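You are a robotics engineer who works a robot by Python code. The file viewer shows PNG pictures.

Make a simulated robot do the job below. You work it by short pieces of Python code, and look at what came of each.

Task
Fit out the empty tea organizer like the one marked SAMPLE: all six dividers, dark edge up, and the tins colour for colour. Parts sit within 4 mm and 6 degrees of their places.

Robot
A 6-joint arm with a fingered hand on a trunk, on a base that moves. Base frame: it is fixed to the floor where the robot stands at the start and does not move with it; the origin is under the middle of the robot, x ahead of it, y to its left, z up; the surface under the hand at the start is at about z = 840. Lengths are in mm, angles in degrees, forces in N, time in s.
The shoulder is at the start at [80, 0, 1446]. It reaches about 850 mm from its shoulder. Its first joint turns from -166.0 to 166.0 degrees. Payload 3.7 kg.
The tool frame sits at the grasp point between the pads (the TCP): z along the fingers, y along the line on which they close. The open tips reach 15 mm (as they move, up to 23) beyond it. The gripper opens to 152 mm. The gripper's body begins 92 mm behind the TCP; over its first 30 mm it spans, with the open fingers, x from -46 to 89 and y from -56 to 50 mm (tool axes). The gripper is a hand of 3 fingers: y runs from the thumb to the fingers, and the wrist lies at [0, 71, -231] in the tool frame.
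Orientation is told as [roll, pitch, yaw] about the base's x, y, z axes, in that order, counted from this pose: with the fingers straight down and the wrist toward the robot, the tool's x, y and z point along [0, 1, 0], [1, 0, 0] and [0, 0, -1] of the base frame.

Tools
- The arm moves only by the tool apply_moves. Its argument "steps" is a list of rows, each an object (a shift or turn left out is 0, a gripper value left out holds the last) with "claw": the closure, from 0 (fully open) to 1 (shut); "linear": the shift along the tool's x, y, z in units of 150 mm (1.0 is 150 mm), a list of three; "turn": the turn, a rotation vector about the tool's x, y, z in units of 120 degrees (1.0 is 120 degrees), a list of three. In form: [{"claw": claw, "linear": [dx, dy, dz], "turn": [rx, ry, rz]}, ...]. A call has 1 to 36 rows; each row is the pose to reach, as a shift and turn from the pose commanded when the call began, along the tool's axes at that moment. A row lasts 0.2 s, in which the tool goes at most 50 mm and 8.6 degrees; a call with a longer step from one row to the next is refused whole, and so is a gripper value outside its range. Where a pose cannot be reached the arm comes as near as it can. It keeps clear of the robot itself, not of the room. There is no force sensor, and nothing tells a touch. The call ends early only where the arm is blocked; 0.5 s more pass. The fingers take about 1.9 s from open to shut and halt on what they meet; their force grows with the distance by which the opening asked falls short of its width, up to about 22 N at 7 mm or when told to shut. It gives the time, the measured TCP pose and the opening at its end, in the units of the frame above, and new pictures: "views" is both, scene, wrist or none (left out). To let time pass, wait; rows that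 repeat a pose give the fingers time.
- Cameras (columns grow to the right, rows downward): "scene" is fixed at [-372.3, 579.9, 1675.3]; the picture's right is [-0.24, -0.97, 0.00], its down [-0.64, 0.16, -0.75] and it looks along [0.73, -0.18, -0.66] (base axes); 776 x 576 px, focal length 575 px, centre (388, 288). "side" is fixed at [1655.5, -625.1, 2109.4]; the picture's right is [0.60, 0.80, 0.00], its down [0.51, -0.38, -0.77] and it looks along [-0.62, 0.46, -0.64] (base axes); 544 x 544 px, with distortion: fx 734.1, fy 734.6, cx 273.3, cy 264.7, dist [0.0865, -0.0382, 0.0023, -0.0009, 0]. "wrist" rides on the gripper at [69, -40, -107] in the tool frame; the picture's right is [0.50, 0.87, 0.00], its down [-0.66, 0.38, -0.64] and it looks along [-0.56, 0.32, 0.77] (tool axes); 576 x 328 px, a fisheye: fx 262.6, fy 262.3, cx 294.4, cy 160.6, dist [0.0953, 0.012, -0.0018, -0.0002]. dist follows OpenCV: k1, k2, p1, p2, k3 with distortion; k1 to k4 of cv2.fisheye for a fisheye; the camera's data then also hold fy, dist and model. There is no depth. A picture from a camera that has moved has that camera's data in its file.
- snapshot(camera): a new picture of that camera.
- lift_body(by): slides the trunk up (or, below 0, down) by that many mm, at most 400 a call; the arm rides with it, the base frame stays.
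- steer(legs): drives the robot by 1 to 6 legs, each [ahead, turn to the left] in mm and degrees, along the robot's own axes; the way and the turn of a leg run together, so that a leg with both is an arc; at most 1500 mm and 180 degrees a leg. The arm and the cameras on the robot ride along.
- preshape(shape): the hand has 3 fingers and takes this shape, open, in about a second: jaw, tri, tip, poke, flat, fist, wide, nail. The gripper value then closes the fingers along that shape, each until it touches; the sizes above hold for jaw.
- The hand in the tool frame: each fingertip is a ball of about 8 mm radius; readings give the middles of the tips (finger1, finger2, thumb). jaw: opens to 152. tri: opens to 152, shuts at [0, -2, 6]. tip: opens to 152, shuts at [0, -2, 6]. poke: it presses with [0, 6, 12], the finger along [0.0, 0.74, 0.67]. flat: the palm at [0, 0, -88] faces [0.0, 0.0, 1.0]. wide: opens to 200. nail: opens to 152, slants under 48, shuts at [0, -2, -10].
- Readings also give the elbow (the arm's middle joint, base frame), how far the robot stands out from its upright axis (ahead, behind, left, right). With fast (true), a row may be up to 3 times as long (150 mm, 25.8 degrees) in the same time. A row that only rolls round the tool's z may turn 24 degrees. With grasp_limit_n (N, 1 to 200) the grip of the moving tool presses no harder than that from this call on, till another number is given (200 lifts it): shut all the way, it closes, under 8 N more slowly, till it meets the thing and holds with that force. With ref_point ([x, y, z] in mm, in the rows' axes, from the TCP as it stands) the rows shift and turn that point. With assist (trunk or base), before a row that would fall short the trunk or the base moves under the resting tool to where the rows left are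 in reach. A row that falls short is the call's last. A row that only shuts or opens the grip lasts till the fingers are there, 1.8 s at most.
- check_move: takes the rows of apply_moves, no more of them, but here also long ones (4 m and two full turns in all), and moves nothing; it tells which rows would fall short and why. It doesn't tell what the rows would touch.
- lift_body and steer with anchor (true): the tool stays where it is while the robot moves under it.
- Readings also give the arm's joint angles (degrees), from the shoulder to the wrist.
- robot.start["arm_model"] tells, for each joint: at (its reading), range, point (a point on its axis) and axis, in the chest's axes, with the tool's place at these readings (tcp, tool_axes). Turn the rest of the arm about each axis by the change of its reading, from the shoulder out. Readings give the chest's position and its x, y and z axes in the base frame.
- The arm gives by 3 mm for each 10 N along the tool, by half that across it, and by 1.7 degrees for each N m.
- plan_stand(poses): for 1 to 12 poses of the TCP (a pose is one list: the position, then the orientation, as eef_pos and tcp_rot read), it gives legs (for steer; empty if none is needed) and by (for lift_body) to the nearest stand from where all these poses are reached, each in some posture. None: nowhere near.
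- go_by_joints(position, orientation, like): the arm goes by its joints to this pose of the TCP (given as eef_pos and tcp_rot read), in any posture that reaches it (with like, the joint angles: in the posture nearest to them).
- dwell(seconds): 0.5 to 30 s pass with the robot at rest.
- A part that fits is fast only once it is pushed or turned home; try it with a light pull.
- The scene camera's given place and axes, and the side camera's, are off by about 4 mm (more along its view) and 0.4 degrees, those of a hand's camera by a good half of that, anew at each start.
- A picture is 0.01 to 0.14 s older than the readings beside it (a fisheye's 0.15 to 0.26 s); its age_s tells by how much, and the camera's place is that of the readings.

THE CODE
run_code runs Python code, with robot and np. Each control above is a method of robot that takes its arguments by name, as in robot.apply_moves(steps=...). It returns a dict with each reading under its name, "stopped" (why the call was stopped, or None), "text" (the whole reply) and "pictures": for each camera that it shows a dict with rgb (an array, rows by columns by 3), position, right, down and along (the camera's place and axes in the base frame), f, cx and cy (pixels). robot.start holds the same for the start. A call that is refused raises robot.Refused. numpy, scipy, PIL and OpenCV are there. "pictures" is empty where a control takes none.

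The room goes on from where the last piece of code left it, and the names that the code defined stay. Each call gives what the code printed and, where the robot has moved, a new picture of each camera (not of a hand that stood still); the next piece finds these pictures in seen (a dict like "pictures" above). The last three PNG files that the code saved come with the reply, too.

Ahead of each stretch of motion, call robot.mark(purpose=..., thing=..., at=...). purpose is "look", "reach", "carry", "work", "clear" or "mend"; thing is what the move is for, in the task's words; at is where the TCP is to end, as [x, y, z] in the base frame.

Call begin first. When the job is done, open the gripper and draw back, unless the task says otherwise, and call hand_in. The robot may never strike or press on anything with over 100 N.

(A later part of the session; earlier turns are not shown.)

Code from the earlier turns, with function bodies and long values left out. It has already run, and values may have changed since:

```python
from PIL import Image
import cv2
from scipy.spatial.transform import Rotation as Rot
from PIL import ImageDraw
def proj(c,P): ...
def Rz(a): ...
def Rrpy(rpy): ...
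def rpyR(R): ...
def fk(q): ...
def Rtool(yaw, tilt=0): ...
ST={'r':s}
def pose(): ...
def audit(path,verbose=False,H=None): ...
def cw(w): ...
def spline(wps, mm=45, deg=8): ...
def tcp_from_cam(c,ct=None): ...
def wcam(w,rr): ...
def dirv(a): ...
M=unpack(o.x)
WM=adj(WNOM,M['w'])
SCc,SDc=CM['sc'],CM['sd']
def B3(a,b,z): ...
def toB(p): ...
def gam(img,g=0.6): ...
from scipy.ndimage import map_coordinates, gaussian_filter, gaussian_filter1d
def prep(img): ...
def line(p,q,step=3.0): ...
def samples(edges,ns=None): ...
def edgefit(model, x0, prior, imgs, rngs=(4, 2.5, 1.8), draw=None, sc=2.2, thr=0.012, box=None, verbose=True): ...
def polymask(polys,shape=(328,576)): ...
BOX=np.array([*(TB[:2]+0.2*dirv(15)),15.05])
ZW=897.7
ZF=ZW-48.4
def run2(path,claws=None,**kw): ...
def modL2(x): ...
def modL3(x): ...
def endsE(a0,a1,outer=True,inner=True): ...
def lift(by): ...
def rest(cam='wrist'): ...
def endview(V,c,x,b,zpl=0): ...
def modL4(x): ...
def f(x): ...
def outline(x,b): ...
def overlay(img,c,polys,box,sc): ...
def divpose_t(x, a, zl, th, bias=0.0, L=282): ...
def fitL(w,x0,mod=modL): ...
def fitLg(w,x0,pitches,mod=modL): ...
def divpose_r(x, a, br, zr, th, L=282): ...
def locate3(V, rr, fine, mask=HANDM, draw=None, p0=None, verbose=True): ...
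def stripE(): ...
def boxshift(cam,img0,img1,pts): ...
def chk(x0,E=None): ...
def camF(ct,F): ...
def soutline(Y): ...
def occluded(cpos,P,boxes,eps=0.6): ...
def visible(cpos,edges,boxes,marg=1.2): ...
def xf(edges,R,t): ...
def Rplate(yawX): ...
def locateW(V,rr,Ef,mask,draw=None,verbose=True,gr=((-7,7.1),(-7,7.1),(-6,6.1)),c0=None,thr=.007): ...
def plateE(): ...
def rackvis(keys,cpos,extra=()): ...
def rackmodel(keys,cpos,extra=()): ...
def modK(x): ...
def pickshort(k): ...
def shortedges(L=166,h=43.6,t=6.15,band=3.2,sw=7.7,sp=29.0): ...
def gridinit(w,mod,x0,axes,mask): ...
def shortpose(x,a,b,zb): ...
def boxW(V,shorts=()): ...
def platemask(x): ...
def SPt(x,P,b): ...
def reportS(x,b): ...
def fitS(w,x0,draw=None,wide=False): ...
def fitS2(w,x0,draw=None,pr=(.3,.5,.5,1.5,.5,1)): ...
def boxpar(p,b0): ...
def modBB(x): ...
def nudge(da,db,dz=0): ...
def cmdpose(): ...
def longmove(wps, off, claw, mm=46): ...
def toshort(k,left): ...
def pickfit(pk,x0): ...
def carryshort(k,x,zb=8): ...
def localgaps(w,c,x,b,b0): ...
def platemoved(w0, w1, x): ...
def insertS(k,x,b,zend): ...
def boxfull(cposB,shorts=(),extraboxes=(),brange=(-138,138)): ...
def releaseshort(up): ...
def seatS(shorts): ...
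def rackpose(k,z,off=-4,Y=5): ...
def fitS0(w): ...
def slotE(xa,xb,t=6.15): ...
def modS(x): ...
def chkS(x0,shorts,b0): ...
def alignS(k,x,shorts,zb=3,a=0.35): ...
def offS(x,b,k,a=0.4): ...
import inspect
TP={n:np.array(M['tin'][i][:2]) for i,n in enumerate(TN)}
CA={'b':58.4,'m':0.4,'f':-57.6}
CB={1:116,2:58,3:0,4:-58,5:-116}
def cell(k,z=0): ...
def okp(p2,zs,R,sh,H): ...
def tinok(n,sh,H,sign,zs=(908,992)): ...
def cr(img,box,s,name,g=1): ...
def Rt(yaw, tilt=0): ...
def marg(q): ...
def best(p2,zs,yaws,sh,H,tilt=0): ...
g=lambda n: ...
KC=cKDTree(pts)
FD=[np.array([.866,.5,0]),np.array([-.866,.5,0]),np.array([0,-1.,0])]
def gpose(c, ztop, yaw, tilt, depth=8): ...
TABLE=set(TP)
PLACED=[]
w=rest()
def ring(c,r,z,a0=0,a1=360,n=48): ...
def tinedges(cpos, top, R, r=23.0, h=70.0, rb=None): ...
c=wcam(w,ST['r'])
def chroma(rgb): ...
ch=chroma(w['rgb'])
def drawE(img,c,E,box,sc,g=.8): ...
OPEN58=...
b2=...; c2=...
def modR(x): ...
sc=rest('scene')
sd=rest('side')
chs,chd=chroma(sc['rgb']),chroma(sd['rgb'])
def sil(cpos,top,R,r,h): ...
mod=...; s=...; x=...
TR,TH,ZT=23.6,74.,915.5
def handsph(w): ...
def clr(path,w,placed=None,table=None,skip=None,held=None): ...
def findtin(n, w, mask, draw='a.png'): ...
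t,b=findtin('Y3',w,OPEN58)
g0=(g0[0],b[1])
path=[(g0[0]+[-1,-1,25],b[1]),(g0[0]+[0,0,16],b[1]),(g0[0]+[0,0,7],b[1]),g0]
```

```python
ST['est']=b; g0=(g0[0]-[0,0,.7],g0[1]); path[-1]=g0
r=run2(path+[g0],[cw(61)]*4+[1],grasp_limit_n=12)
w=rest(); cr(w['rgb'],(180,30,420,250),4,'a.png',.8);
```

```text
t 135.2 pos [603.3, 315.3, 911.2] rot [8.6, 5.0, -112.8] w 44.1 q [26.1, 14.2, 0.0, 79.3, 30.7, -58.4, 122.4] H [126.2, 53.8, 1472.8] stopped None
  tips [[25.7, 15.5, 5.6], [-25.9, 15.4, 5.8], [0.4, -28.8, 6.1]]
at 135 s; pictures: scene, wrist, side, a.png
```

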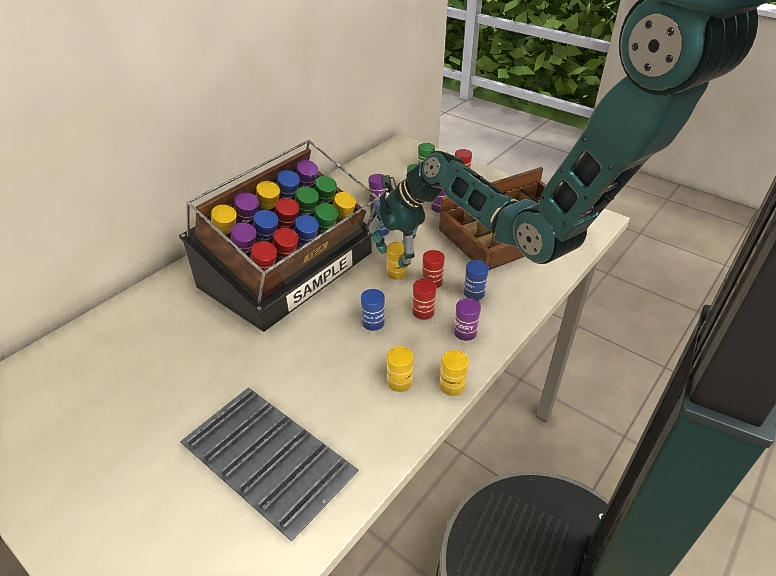

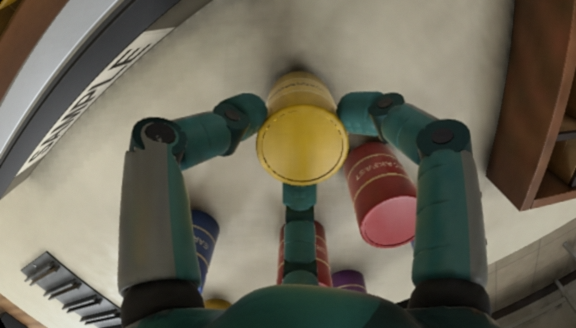

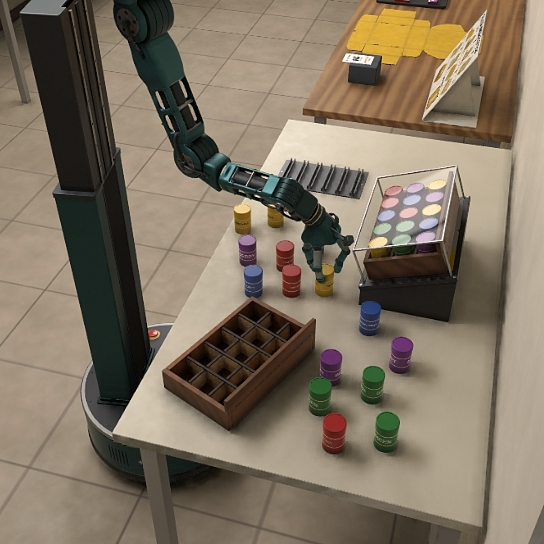

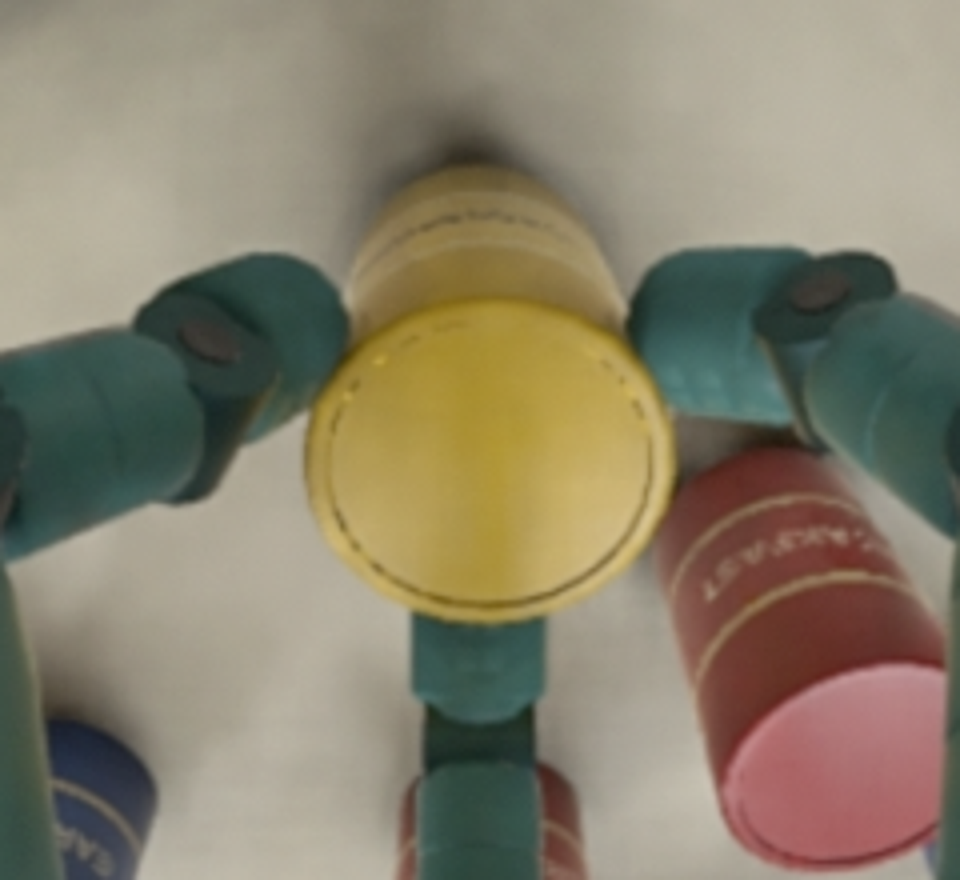

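```python
HOLDM=polymask([[(110,328),(112,150),(128,116),(210,102),(236,89),(264,92),(271,112),(260,128),(252,140),(228,160),(190,176),(206,285),(280,283),(281,190),(319,190),(320,283),(404,290),(418,165),(385,141),(352,137),(346,120),(333,112),(341,89),(402,89),(440,115),(476,122),(490,200),(496,328)]])
def heldR(x,R0): return R0@Rot.from_rotvec(np.radians([x[3],x[4],0])).as_matrix()
def fitheld(w,top0,R0,draw='b.png',pr=(2,2,2,2,2),rngs=(4,3,2,1.5),r=None):
    ch=chroma(w['rgb']); r=r or TR
    def mod(x): return [(WM,sil(WM['position'],x[:3],heldR(x,R0),r,TH))]
    x,s=edgefit(mod,[*top0,0,0],pr,[(ch,HOLDM)],rngs=rngs,thr=.003)
    Rr=heldR(x,R0)
    if draw: drawE(w['rgb'],WM,tinedges(WM['position'],x[:3],Rr,r,TH),(225,50,375,205),4.5).save(draw)
    print('held top',x[:3],'turn',x[3:],'sd',s,'lean in hand %.1f'%np.degrees(np.arccos(-Rr[2,2])),'axis at tips',x[:3]+Rr[:,2]*(6-x[2])/Rr[2,2]); return x[:3],Rr
p,R=pose(); held=fitheld(w,R.T@[0,0,9]+[0,0,6],R.T)
for r_ in (23,24): fitheld(w,held[0],held[1],draw=None,r=r_)
```

```text
n 60 mad 0.14 per edge [-0.0, None, -0.2, 0.7, 0.1, 0.0]
held top [ 2.82 -0.32 -5.6 ] turn [ 0.72 -1.21] sd [0.3  0.2  0.27 0.13 0.25] lean in hand 8.7 axis at tips [1.24 0.47 6.  ]
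 n 59 mad 0.12 per edge [-0.0, None, -0.0, 0.8, 0.0, -0.0]
held top [ 4.73 -1.52 -8.38] turn [-0.05  0.39] sd [0.3  0.2  0.28 0.13 0.24] lean in hand 9.1 axis at tips [ 2.68 -0.49  6.  ]
 n 58 mad 0.14 per edge [-0.0, None, -0.3, 0.9, 0.2, 0.0]
held top [ 2.03  0.22 -4.16] turn [0.03 0.07] sd [0.32 0.21 0.28 0.14 0.26] lean in hand 8.7 axis at tips [0.63 0.91 6.  ]
at 135 s; pictures: b.png
```

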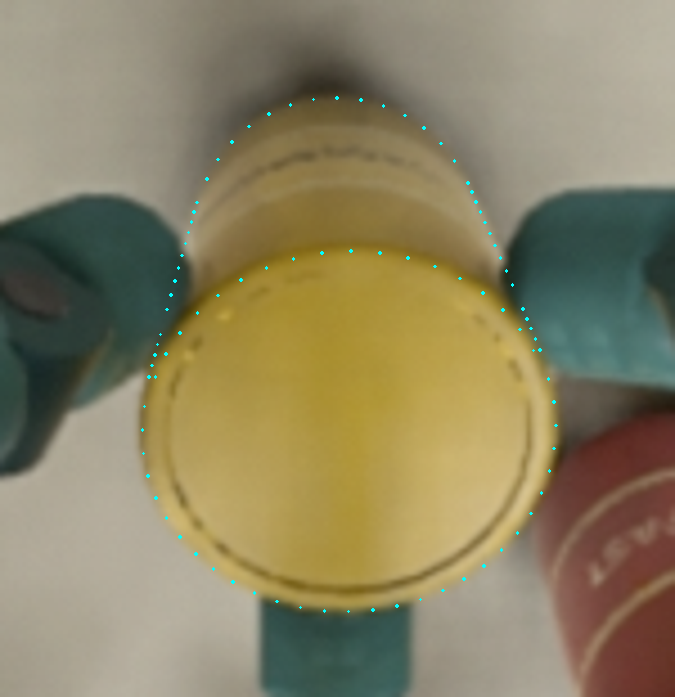

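```python
TR,TH,ZT=24.,73.5,915.
held=fitheld(w,held[0],held[1],draw=None)
def handfor(held,yaw,bottom):
    R0=Rtool(yaw); ax=R0@held[1][:,2]; k=np.cross(ax,[0,0,1]); R=Rot.from_rotvec(k/max(np.linalg.norm(k),1e-9)*np.arccos(np.clip(ax[2],-1,1))).as_matrix()@R0
    return np.array(bottom)+[0,0,TH]-R@held[0],R
TABLE.discard('Y3')
p0,R0=cmdpose(); OFF=np.array([1.5,-2.5,1.]); p0=p0+OFF
hov=handfor(held,-107,B3(CA['b']-1.5,116,903))
wps=[(p0+[-1,-2,20],R0),(p0+[5,-30,62],R0),handfor(held,-108,B3(50,190,916)),handfor(held,-107,B3(55,128,912)),hov]
path=spline([(p0,R0)]+wps,36); print(clr(path,46,held=held),audit(path))
robot.mark(purpose='carry',thing='yellow tin',at=(hov[0]-[0,0,52]).tolist())
r=longmove(wps,OFF,1,36); w=rest(); held=fitheld(w,held[0],held[1],rngs=(3,2,1.5))
```

```text
n 58 mad 0.14 per edge [-0.0, None, -0.4, 0.9, 0.2, 0.0]
held top [ 2.    0.23 -4.16] turn [ 0.05 -0.03] sd [0.32 0.22 0.28 0.14 0.26] lean in hand 8.6 axis at tips [0.62 0.92 6.  ]
rows 18 bad [7, 8] min [  10.13   13.12   52.7   -41.13  -77.93 -173.82 1148.29] max [  21.42   38.21   95.54   30.26  -63.34  177.11 1226.25]
{'case': (19.0, 0, 47), 'board': (7.4, 17, 86), 'box': (5.3, 17, 58), 'R2': (17.9, 2, 106)} False
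rows 18 bad [7, 8] min [  10.44   12.97   52.94  -41.23  -78.08 -173.35 1147.99] max [  21.8    37.97   95.53   30.05  -63.18  177.58 1225.26]
 n 58 mad 0.13 per edge [-0.0, None, -0.2, 0.7, 0.2, -0.1]
held top [ 1.84  0.33 -4.01] turn [ 0.   -0.12] sd [0.32 0.22 0.28 0.14 0.27] lean in hand 8.5 axis at tips [0.5  0.99 6.  ]
at 135 s; pictures: scene, wrist, side, b.png
```

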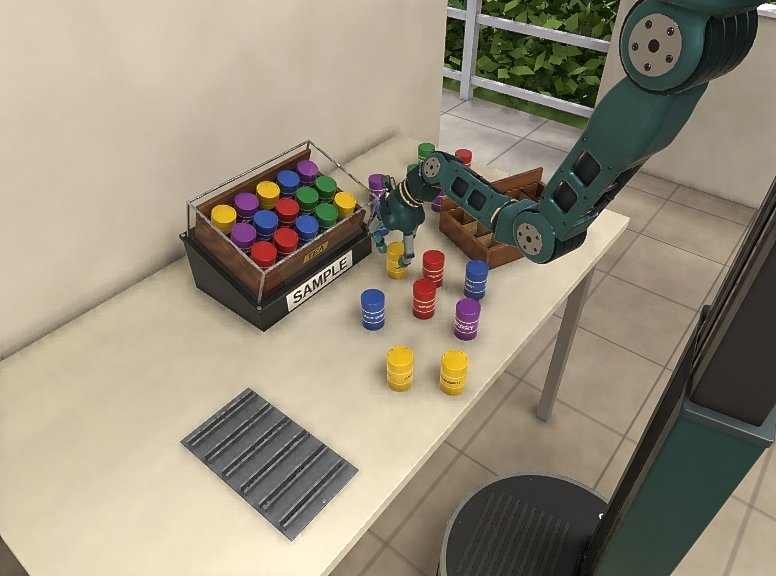

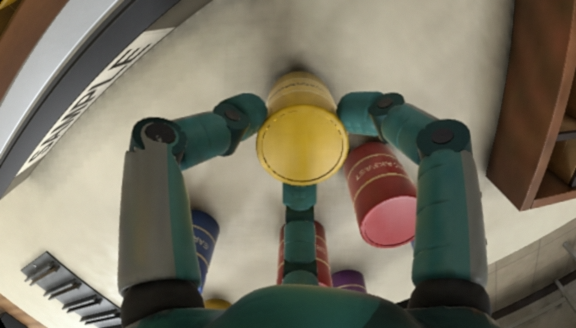

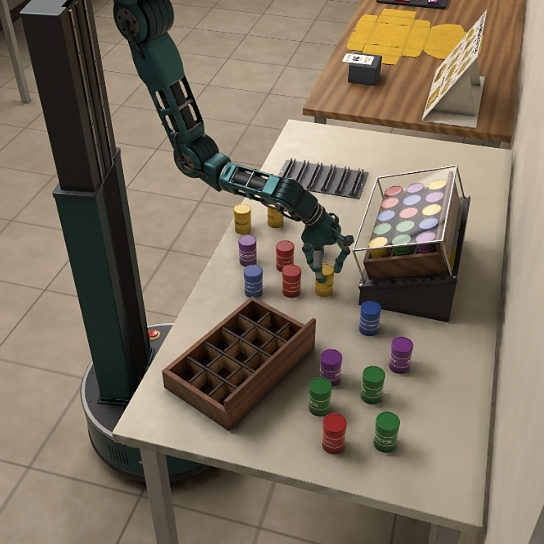

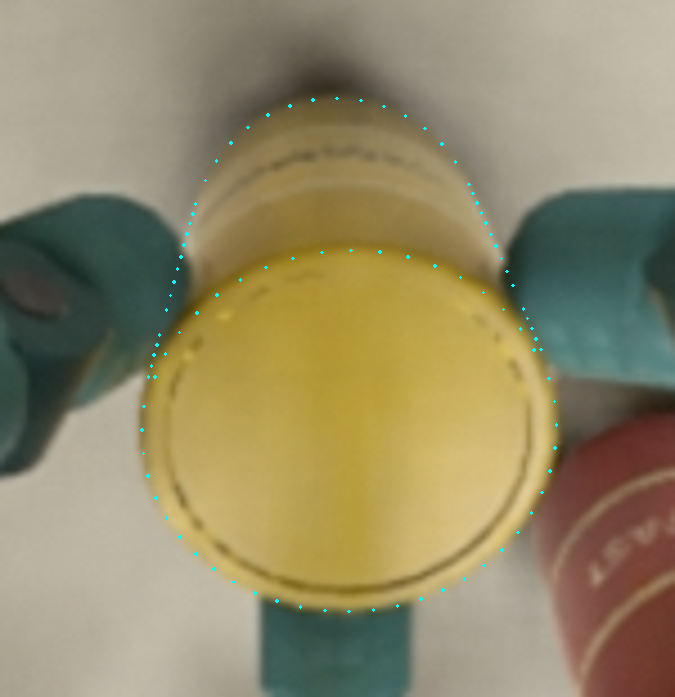

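```python
print(cmdpose()[0],rpyR(cmdpose()[1]))
for p,R in wps: print(p,rpyR(R))
print(robot.check_move(steps=[{'linear':[0,0,0]}])['text']); print(robot.check_move(steps=[{'linear':[8,0,0]}])['text']); print(robot.check_move(steps=[{'linear':[0,8,0]}])['text'])
```

```text
[604.53 315.88 910.46] [0. 0. 0.]
[605.03 311.38 931.46] [0. 0. 0.]
[611.03 283.38 973.46] [0. 0. 0.]
[694.55 191.1  985.13] [  -0.73    1.32 -108.01]
[715.36 132.51 981.13] [  -0.73    1.32 -107.01]
[720.29 121.41 972.13] [  -0.73    1.32 -107.01]
every row is in reach
fingertips at the last pose, as now bent (base frame): [[623.0, 292.0, 907.0], [576.0, 312.0, 900.0], [617.0, 342.0, 907.0]]
would fall short: row 1 (row 1: the arm is stretched; short by 1028.0 mm and 0.0 degrees; no clear posture reaches the last pose from here; with assist the robot looks for a place from which the rows are in reach)
fingertips at the last pose, as now bent (base frame): [[1712.0, -179.0, 1088.0], [1665.0, -159.0, 1080.0], [1706.0, -129.0, 1088.0]]
would fall short: row 1 (row 1: the arm is stretched; short by 571.0 mm and 0.0 degrees; no clear posture reaches the last pose from here; with assist the robot looks for a place from which the rows are in reach)
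fingertips at the last pose, as now bent (base frame): [[164.0, -812.0, 803.0], [116.0, -791.0, 795.0], [157.0, -761.0, 803.0]]
at 135 s; pictures: scene, wrist, side
```

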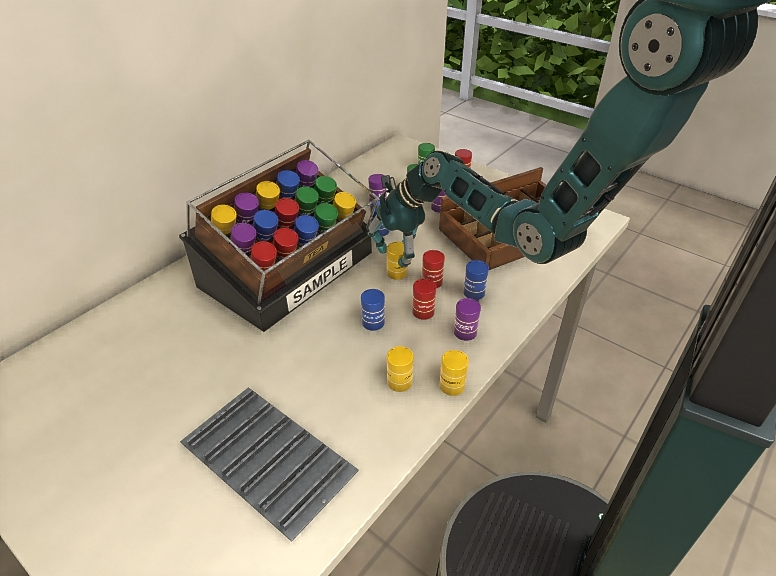

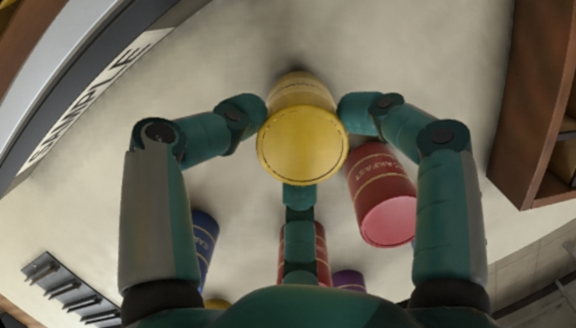

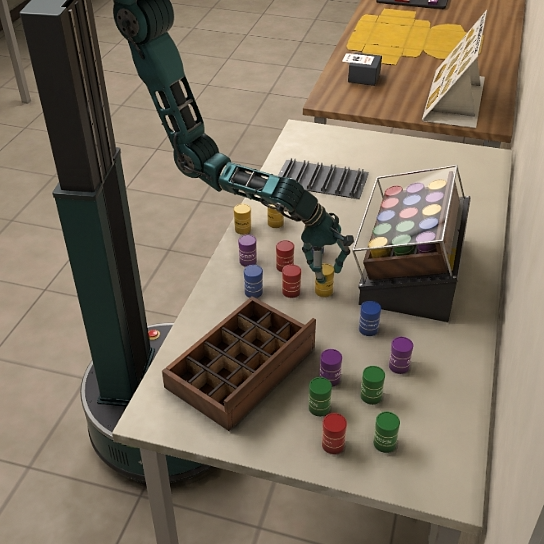

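```python
import dis, types, builtins
R0=np.array([[0,1,0],[1,0,0],[0,0,-1.]])
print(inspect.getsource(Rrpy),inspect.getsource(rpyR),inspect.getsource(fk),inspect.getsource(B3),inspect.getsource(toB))
def gl(code):
    s={i.argval for i in dis.get_instructions(code) if i.opname=='LOAD_GLOBAL'}
    for k in code.co_consts:
        if isinstance(k,types.CodeType): s|=gl(k)
    return s
use=['longmove','run2','run','cmdpose','rest','lift','upd','audit','spline','locateW','boxW','wcam','tcp_from_cam','pose','Rtool','rpyR','clr','findtin','fitheld','handfor','gpose','overlay','drawE','nudge','ik','fkw','uv','xy','cell','edgefit','seg','tri','onz']
seen_=set(); data={}
while use:
    n=use.pop()
    if n in seen_: continue
    seen_.add(n); o=globals().get(n)
    if isinstance(o,types.FunctionType) and o.__globals__ is globals():
        for m_ in gl(o.__code__):
            if m_ in globals() and not isinstance(globals()[m_],(types.ModuleType,type)):
                if callable(globals()[m_]): use.append(m_)
                else: data.setdefault(m_,[]).append(n)
print({k:v[:3] for k,v in data.items()}); print(sorted(n for n in seen_ if len(n)<4))
print(rpyR(cmdpose()[1]),ST['r']['tcp_rot'])
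```

```text
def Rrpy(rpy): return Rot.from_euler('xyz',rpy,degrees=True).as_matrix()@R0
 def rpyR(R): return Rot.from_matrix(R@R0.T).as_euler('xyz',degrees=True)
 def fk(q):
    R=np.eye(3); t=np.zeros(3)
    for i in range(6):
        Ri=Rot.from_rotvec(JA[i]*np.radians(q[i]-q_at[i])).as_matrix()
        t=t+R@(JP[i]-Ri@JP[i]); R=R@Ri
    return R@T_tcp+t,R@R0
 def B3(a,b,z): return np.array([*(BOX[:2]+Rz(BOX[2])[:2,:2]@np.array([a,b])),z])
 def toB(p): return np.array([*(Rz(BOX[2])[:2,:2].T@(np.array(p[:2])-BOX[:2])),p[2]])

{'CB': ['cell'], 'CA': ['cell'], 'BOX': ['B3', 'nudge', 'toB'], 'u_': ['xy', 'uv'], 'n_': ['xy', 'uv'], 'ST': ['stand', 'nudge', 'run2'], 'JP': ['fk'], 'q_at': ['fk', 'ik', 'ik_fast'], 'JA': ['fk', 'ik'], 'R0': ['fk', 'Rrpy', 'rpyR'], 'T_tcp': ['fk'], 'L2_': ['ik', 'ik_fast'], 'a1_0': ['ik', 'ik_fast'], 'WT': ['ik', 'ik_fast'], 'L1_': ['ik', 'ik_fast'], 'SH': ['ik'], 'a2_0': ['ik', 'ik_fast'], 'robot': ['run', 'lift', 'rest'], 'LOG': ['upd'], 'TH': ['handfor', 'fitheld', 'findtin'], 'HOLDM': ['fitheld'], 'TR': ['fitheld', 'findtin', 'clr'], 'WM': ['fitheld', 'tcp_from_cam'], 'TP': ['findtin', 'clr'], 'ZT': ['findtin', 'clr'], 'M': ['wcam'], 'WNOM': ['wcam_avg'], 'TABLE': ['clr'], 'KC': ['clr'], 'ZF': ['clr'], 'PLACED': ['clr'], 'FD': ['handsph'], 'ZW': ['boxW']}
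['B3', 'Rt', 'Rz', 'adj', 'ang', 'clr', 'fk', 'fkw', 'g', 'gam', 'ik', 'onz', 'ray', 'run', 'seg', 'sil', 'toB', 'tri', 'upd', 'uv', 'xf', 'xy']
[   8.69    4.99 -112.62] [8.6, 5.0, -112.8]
at 135 s; pictures: scene, wrist, side
```

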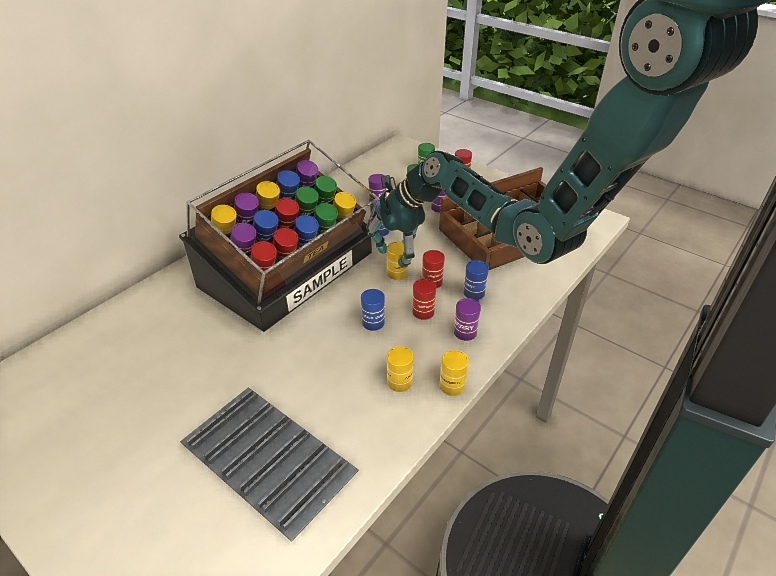

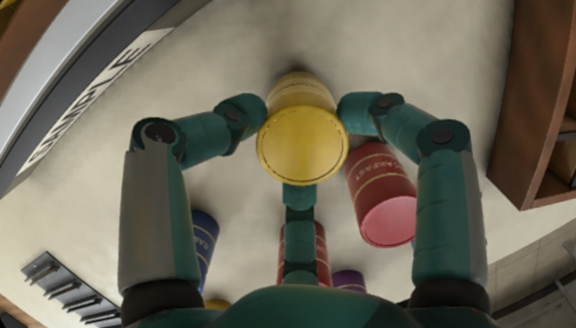

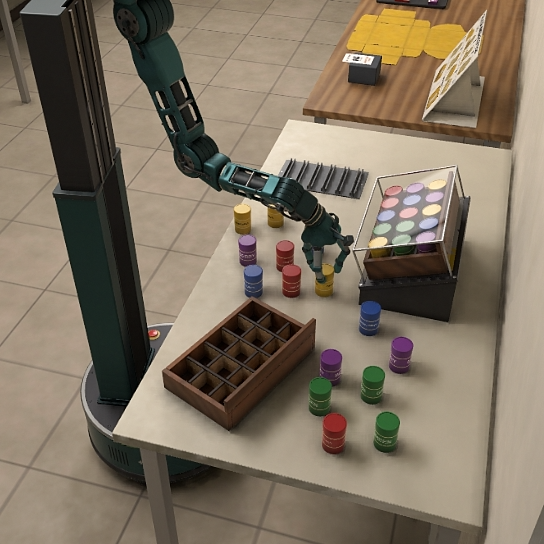

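```python
exec(inspect.getsource(handsph).replace('g(6)','np.linspace(0,1,6)'))
def first():
    p0,Ra=cmdpose(); p0=p0+OFF
    hov=handfor(held,-107,B3(CA['b']-1.5,116,903))
    wps=[(p0+[-1,-2,20],Ra),(p0+[7,-30,62],Ra),handfor(held,-108,B3(50,190,916)),handfor(held,-107,B3(55,128,912)),hov]
    for p,R in wps: print(p,rpyR(R))
    path=spline([(p0,Ra)]+wps,36); print(clr(path,46,held=held))
    robot.mark(purpose='carry',thing='yellow tin',at=(hov[0]-[0,0,52]).tolist())
    return longmove(wps,OFF,1,36)
r=first(); w=rest(); held=fitheld(w,held[0],held[1],rngs=(3,2,1.5))
```

```text
[605.03 311.38 931.46] [   8.69    4.99 -112.62]
[613.03 283.38 973.46] [   8.69    4.99 -112.62]
[692.18 191.34 985.31] [   7.65    3.75 -107.75]
[712.99 132.71 981.31] [   7.65    3.75 -106.75]
[717.92 121.6  972.31] [   7.65    3.75 -106.75]
{'case': (18.7, 0, 47), 'board': (7.7, 7, 62), 'box': (5.3, 7, 78)}
rows 8 bad [] min [  -7.21   13.7    59.77   29.27  -81.93   94.93 1149.45] max [  19.72   34.36   92.51   42.35  -65.26  125.89 1210.78]
t 137.4 pos [714.8, 122.9, 972.1] rot [7.6, 3.8, -107.1] w 44.3 q [53.9, 34.2, 0.0, 60.2, 42.3, -80.7, 95.4] H [126.2, 54.0, 1472.8] stopped None
  tips [[25.7, 15.5, 5.6], [-25.9, 15.4, 5.8], [0.4, -28.8, 6.1]]
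 n 56 mad 0.19 per edge [-0.1, None, -0.5, 1.3, 0.3, -0.0]
held top [ 2.44 -0.15 -4.94] turn [-0.    0.14] sd [0.32 0.22 0.28 0.15 0.28] lean in hand 8.7 axis at tips [0.94 0.59 6.  ]
at 137 s; pictures: scene, wrist, side, b.png
```

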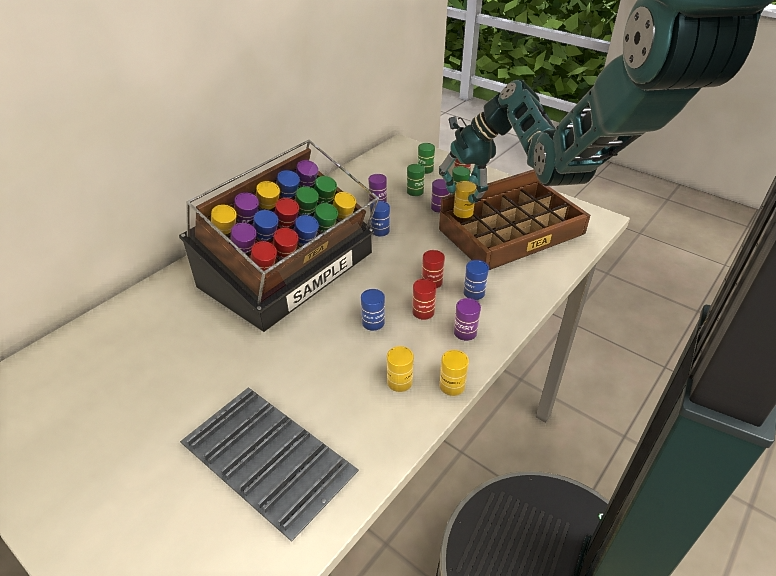

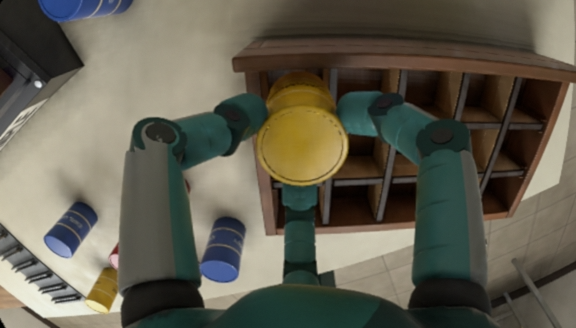

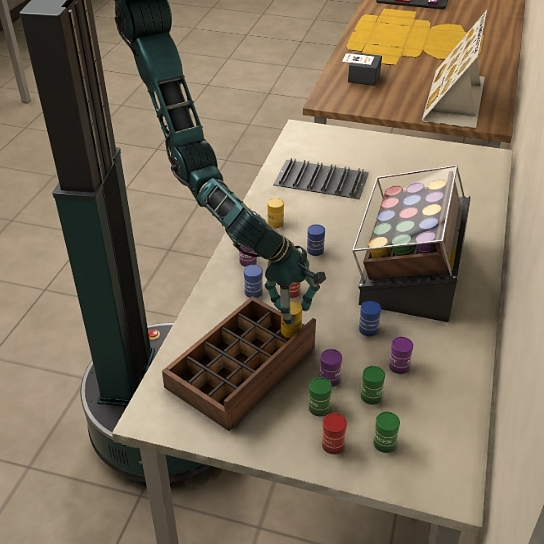

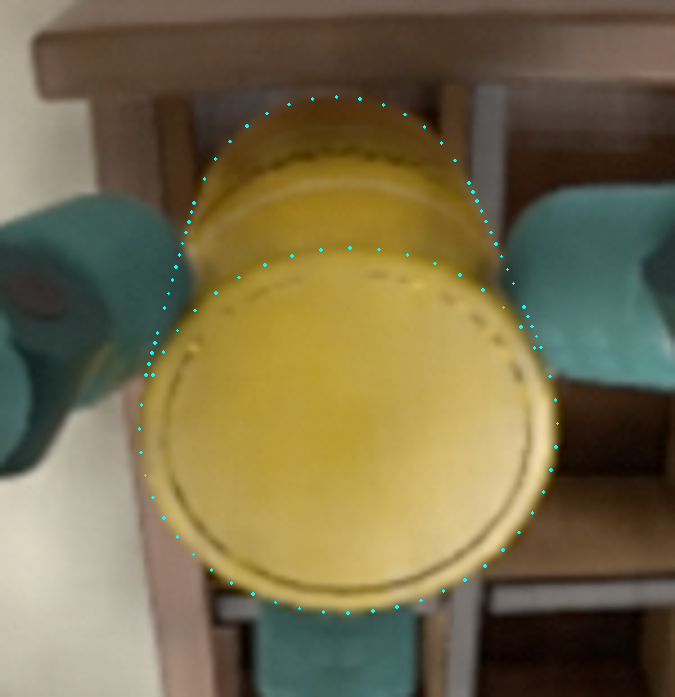

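```python
PLC={}
def boxT(cpos,board=(88.3,95.7,36.2)):
    cB=toB(cpos)-[0,0,ZW]; I3=np.eye(3); zl=-4.1
    Bx=[(I3,np.array([0,s_*147.65,-28]),(95,5.65,28)) for s_ in (1,-1)]
    Bx+=[(I3,np.array([-88.9,0,-28]),(5.3,153,28)),(I3,np.array([90,0,-28]),(5.5,153,28)),(I3,np.array([92,0,18.1]),(3.7,153.3,18.1))]
    E=[]
    for s_ in (1,-1): E+=[line((-80,s_*142,0),(80,s_*142,0)),line((-90,s_*153.3,0),(84,s_*153.3,0))]
    E+=[line((-83.6,-138,0),(-83.6,138,0),4),line((-94.2,-150,0),(-94.2,150,0),4),line((84.5,-136,0),(84.5,136,0),3)]
    for a in (-28.5,29.3):
        Bx.append((I3,np.array([a,0,zl-21.8]),(3.07,141,21.8))); sg=1 if cB[0]>a else -1
        for b0,b1 in ((-137,-95),(-79,-37),(-21,21),(37,79),(95,137)):
            E+=[line((a-sg*3.0,b0,zl),(a-sg*3.0,b1,zl),4),line((a+sg*3.0,b0,zl-3.2),(a+sg*3.0,b1,zl-3.2),4)]
    for b in (87,29,-29,-87):
        Bx.append((I3,np.array([0,b,zl-21.8]),(83,3.07,21.8))); sg=1 if cB[1]>b else -1
        for a0,a1 in ((-78,-36),(-22,22),(36,78)):
            E+=[line((a0,b-sg*3.07,zl),(a1,b-sg*3.07,zl),4),line((a0,b+sg*3.07,zl-3.2),(a1,b+sg*3.07,zl-3.2),4)]
    if board: E+=[line((board[0],-150,board[2]),(board[0],150,board[2]),4)]
    for k in PLACED:
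        for an in (0,22.5,45,67.5): Bx.append((Rz(an),np.array([CA[k[0]],CB[int(k[1])],ZF+TH/2-ZW]),(20,20,TH/2+1)))
    return xf(visible(cB,E,Bx),Rz(BOX[2]),B3(0,0,ZW))
def tinmask(held):
    u=proj(WM,samples(tinedges(WM['position'],held[0],held[1],TR+1.5,TH+2))[0]); return polymask([cv2.convexHull(u.astype(np.float32))[:,0]])
def chkT(k,held,board=None,w=None):
    w=w or rest(); ST['w']=w
    c,b=locateW(w,ST['r'],boxT(w['position'],board),HOLDM|tinmask(held),draw='a.png',verbose=False,thr=.006)
    top=toB(b[0]+b[1]@held[0]); bot=toB(b[0]+b[1]@(held[0]-TH*held[1][:,2])); cc=np.array([CA[k[0]],CB[int(k[1])],0])
    print('bottom off',bot-cc,'top off',top-cc,'| tcp',toB(b[0]),'est',toB(ST['est'][0]),'cmd',toB(cmdpose()[0]),'read',toB(pose()[0])); ST['c']=c
    return b,bot-cc,top-cc
b,bo,to=chkT('b1',held)
c=ST['c']; a_,bb_=M['box'][:2],0
overlay(ST['w']['rgb'],c,[([B3(88.3,153.3,933.9),B3(88.3,-153.3,933.9),B3(95.7,-153.3,933.9),B3(95.7,153.3,933.9),B3(88.3,153.3,933.9)],(0,255,0))],(200,10,576,150),3.4).save('b.png')
```

```text
cam dev [ 5.19 -0.7  -0.88  0.06  0.01  0.21] sd [0.2  0.32 0.19 0.06 0.04 0.03]
bottom off [ -2.82  -3.05 903.92] top off [ -2.59  -3.32 977.41] | tcp [ 54.41 113.79 972.2 ] est [ 56.12 117.19 972.31] cmd [ 55.54 120.06 971.14] read [ 53.44 119.25 972.1 ]
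at 137 s; pictures: scene, wrist, side, a.png, b.png
```

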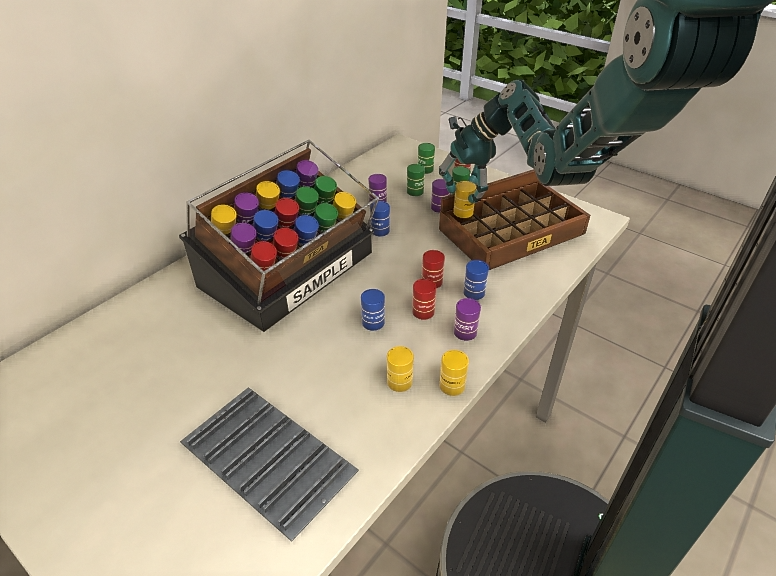

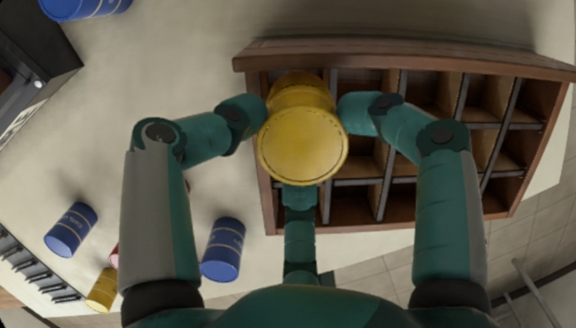

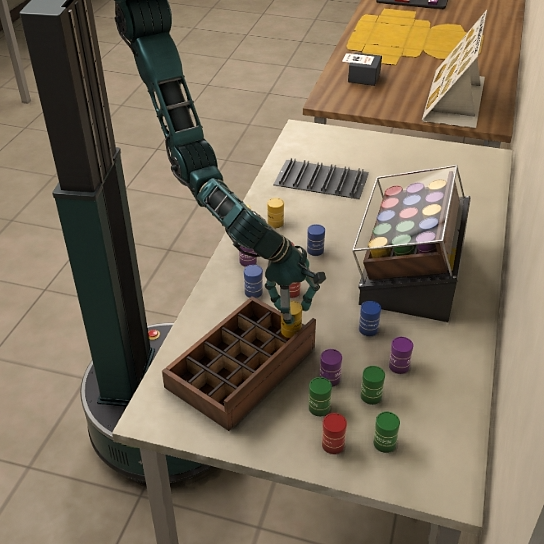

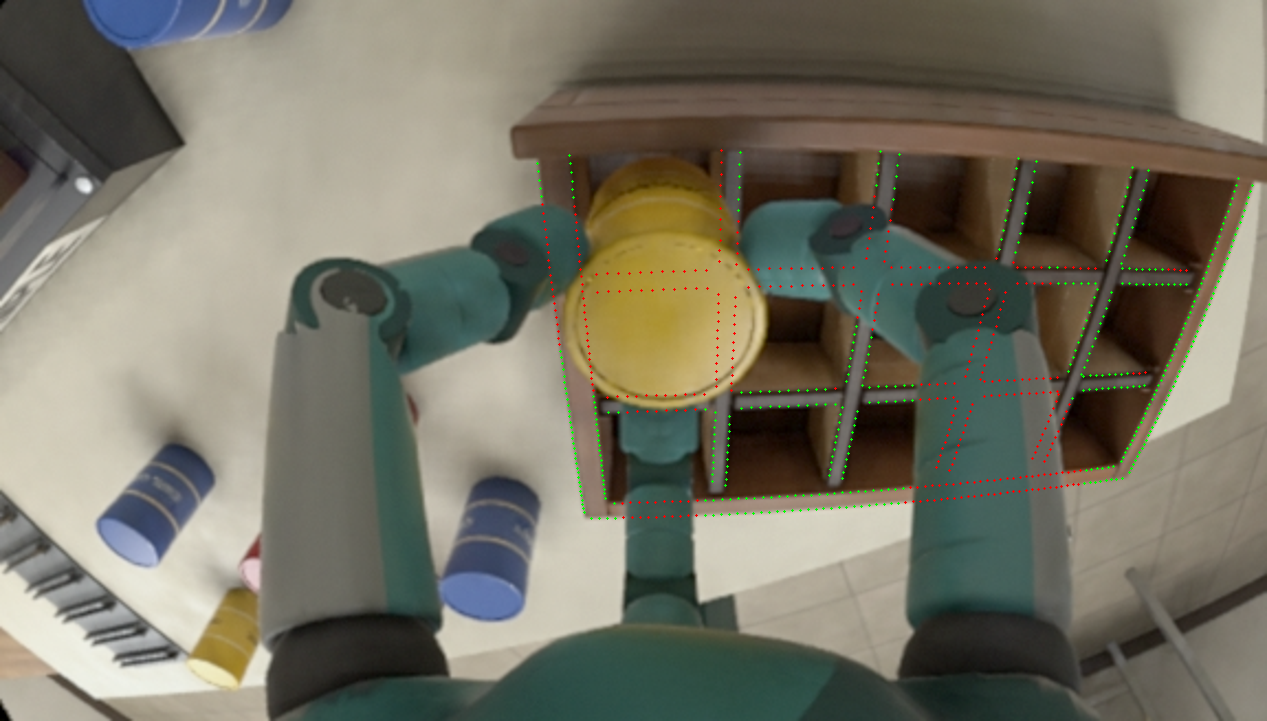

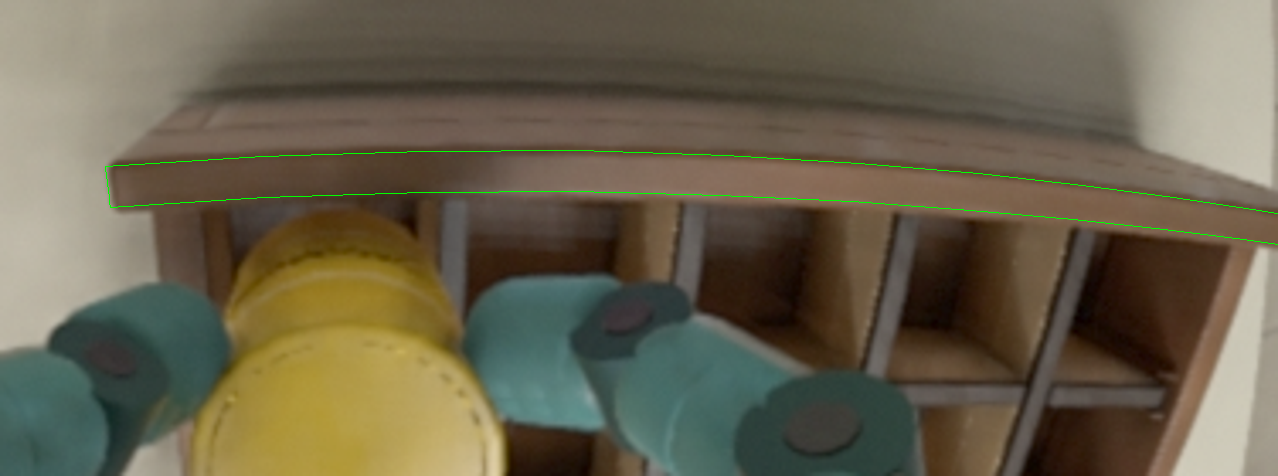

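```python
ST['est']=b; nudge(2.4,3.2,-3.5); b,bo,to=chkT('b1',held)
```

```text
t 138.1 pos [717.3, 128.7, 969.6] rot [7.7, 3.7, -106.5] w 43.9 q [53.4, 34.8, 0.0, 58.5, 42.4, -79.8, 94.5] H [126.3, 54.1, 1472.8] stopped None
  tips [[25.7, 15.5, 5.6], [-25.9, 15.4, 5.8], [0.4, -28.8, 6.1]]
 cam dev [ 7.04  0.79  0.62  0.05  0.18 -0.18] sd [0.22 0.33 0.19 0.06 0.05 0.03]
bottom off [ -1.28   0.22 900.12] top off [ -0.99   0.21 973.62] | tcp [ 56.01 117.3  968.41] est [ 56.81 116.99 968.7 ] cmd [ 57.77 123.25 967.81] read [ 57.35 124.21 969.6 ]
at 138 s; pictures: scene, wrist, side, a.png
```

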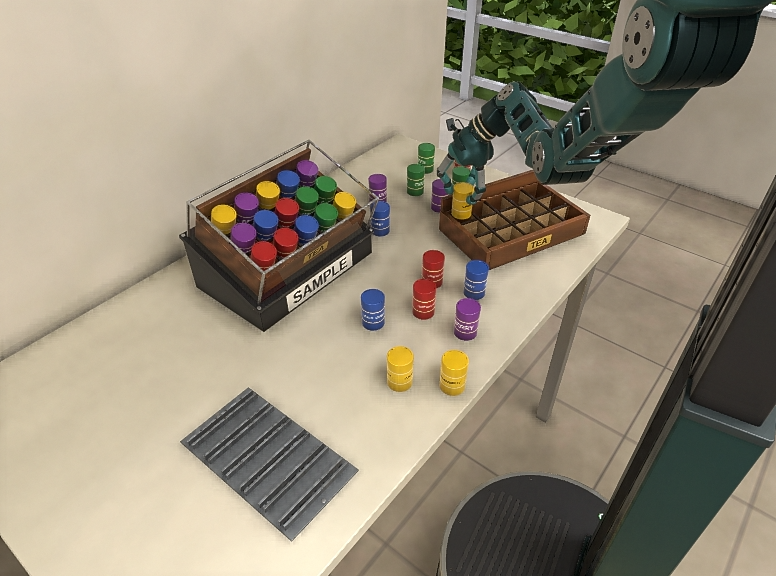

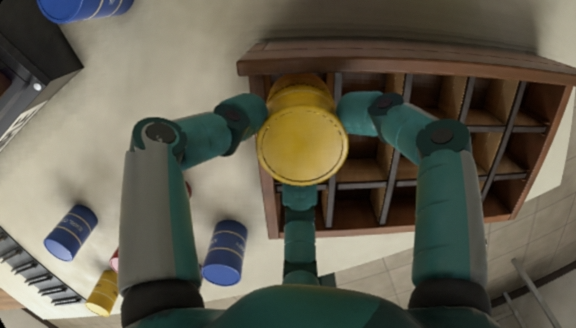

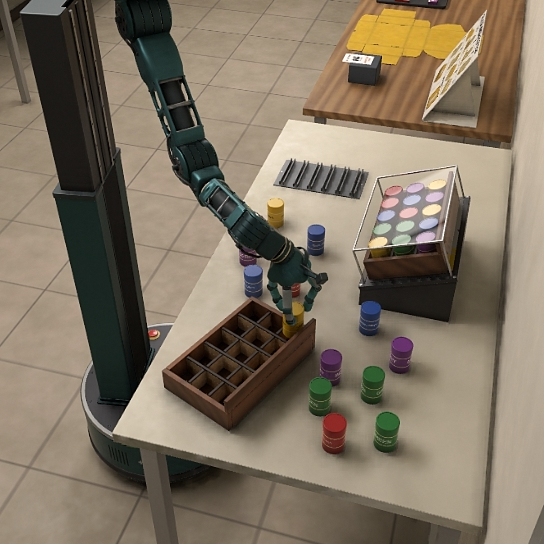

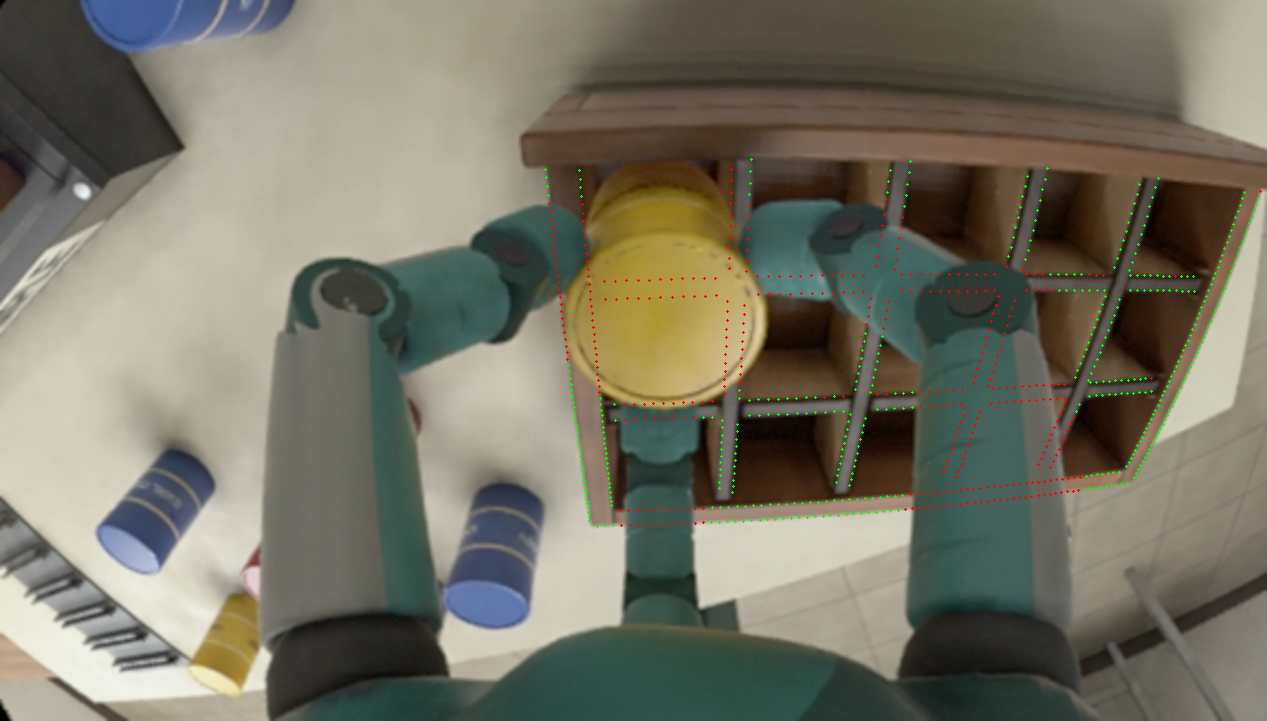

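```python
def descend(b,da,db,dzs,claws=1):
    p,R=b; d=np.array([*(da*dirv(BOX[2])+db*dirv(BOX[2]+90)),0]); ST['est']=b
    return run2([(p+d+[0,0,z],R) for z in dzs],claws)
descend(b,.6,-.1,[-4,-10,-18]); b,bo,to=chkT('b1',held); h2=fitheld(ST['w'],held[0],held[1],rngs=(2,1.5),pr=(2,2,2,.5,.5))
```

```text
t 139.2 pos [718.1, 127.4, 949.8] rot [7.7, 3.7, -106.6] w 43.1 q [53.4, 35.4, 0.0, 53.2, 43.0, -76.4, 91.3] H [126.4, 53.8, 1472.8] stopped None
  tips [[25.7, 15.5, 5.6], [-25.9, 15.4, 5.8], [0.4, -28.8, 6.1]]
 cam dev [ 3.97 -0.55 -0.18  0.19 -0.04  0.1 ] sd [0.19 0.27 0.17 0.05 0.04 0.03]
bottom off [ -0.04   1.21 881.89] top off [  0.38   1.17 955.38] | tcp [ 57.37 118.26 950.17] est [ 56.61 117.2  950.41] cmd [ 58.74 123.   949.81] read [ 57.79 122.75 949.8 ]
 n 47 mad 0.19 per edge [-0.1, None, 0.0, 1.4, 0.1, 0.3]
held top [ 2.71 -0.29 -4.94] turn [-0.17  0.28] sd [0.29 0.2  0.27 0.17 0.31] lean in hand 8.9 axis at tips [1.17 0.49 6.  ]
at 139 s; pictures: scene, wrist, side, a.png, b.png
```

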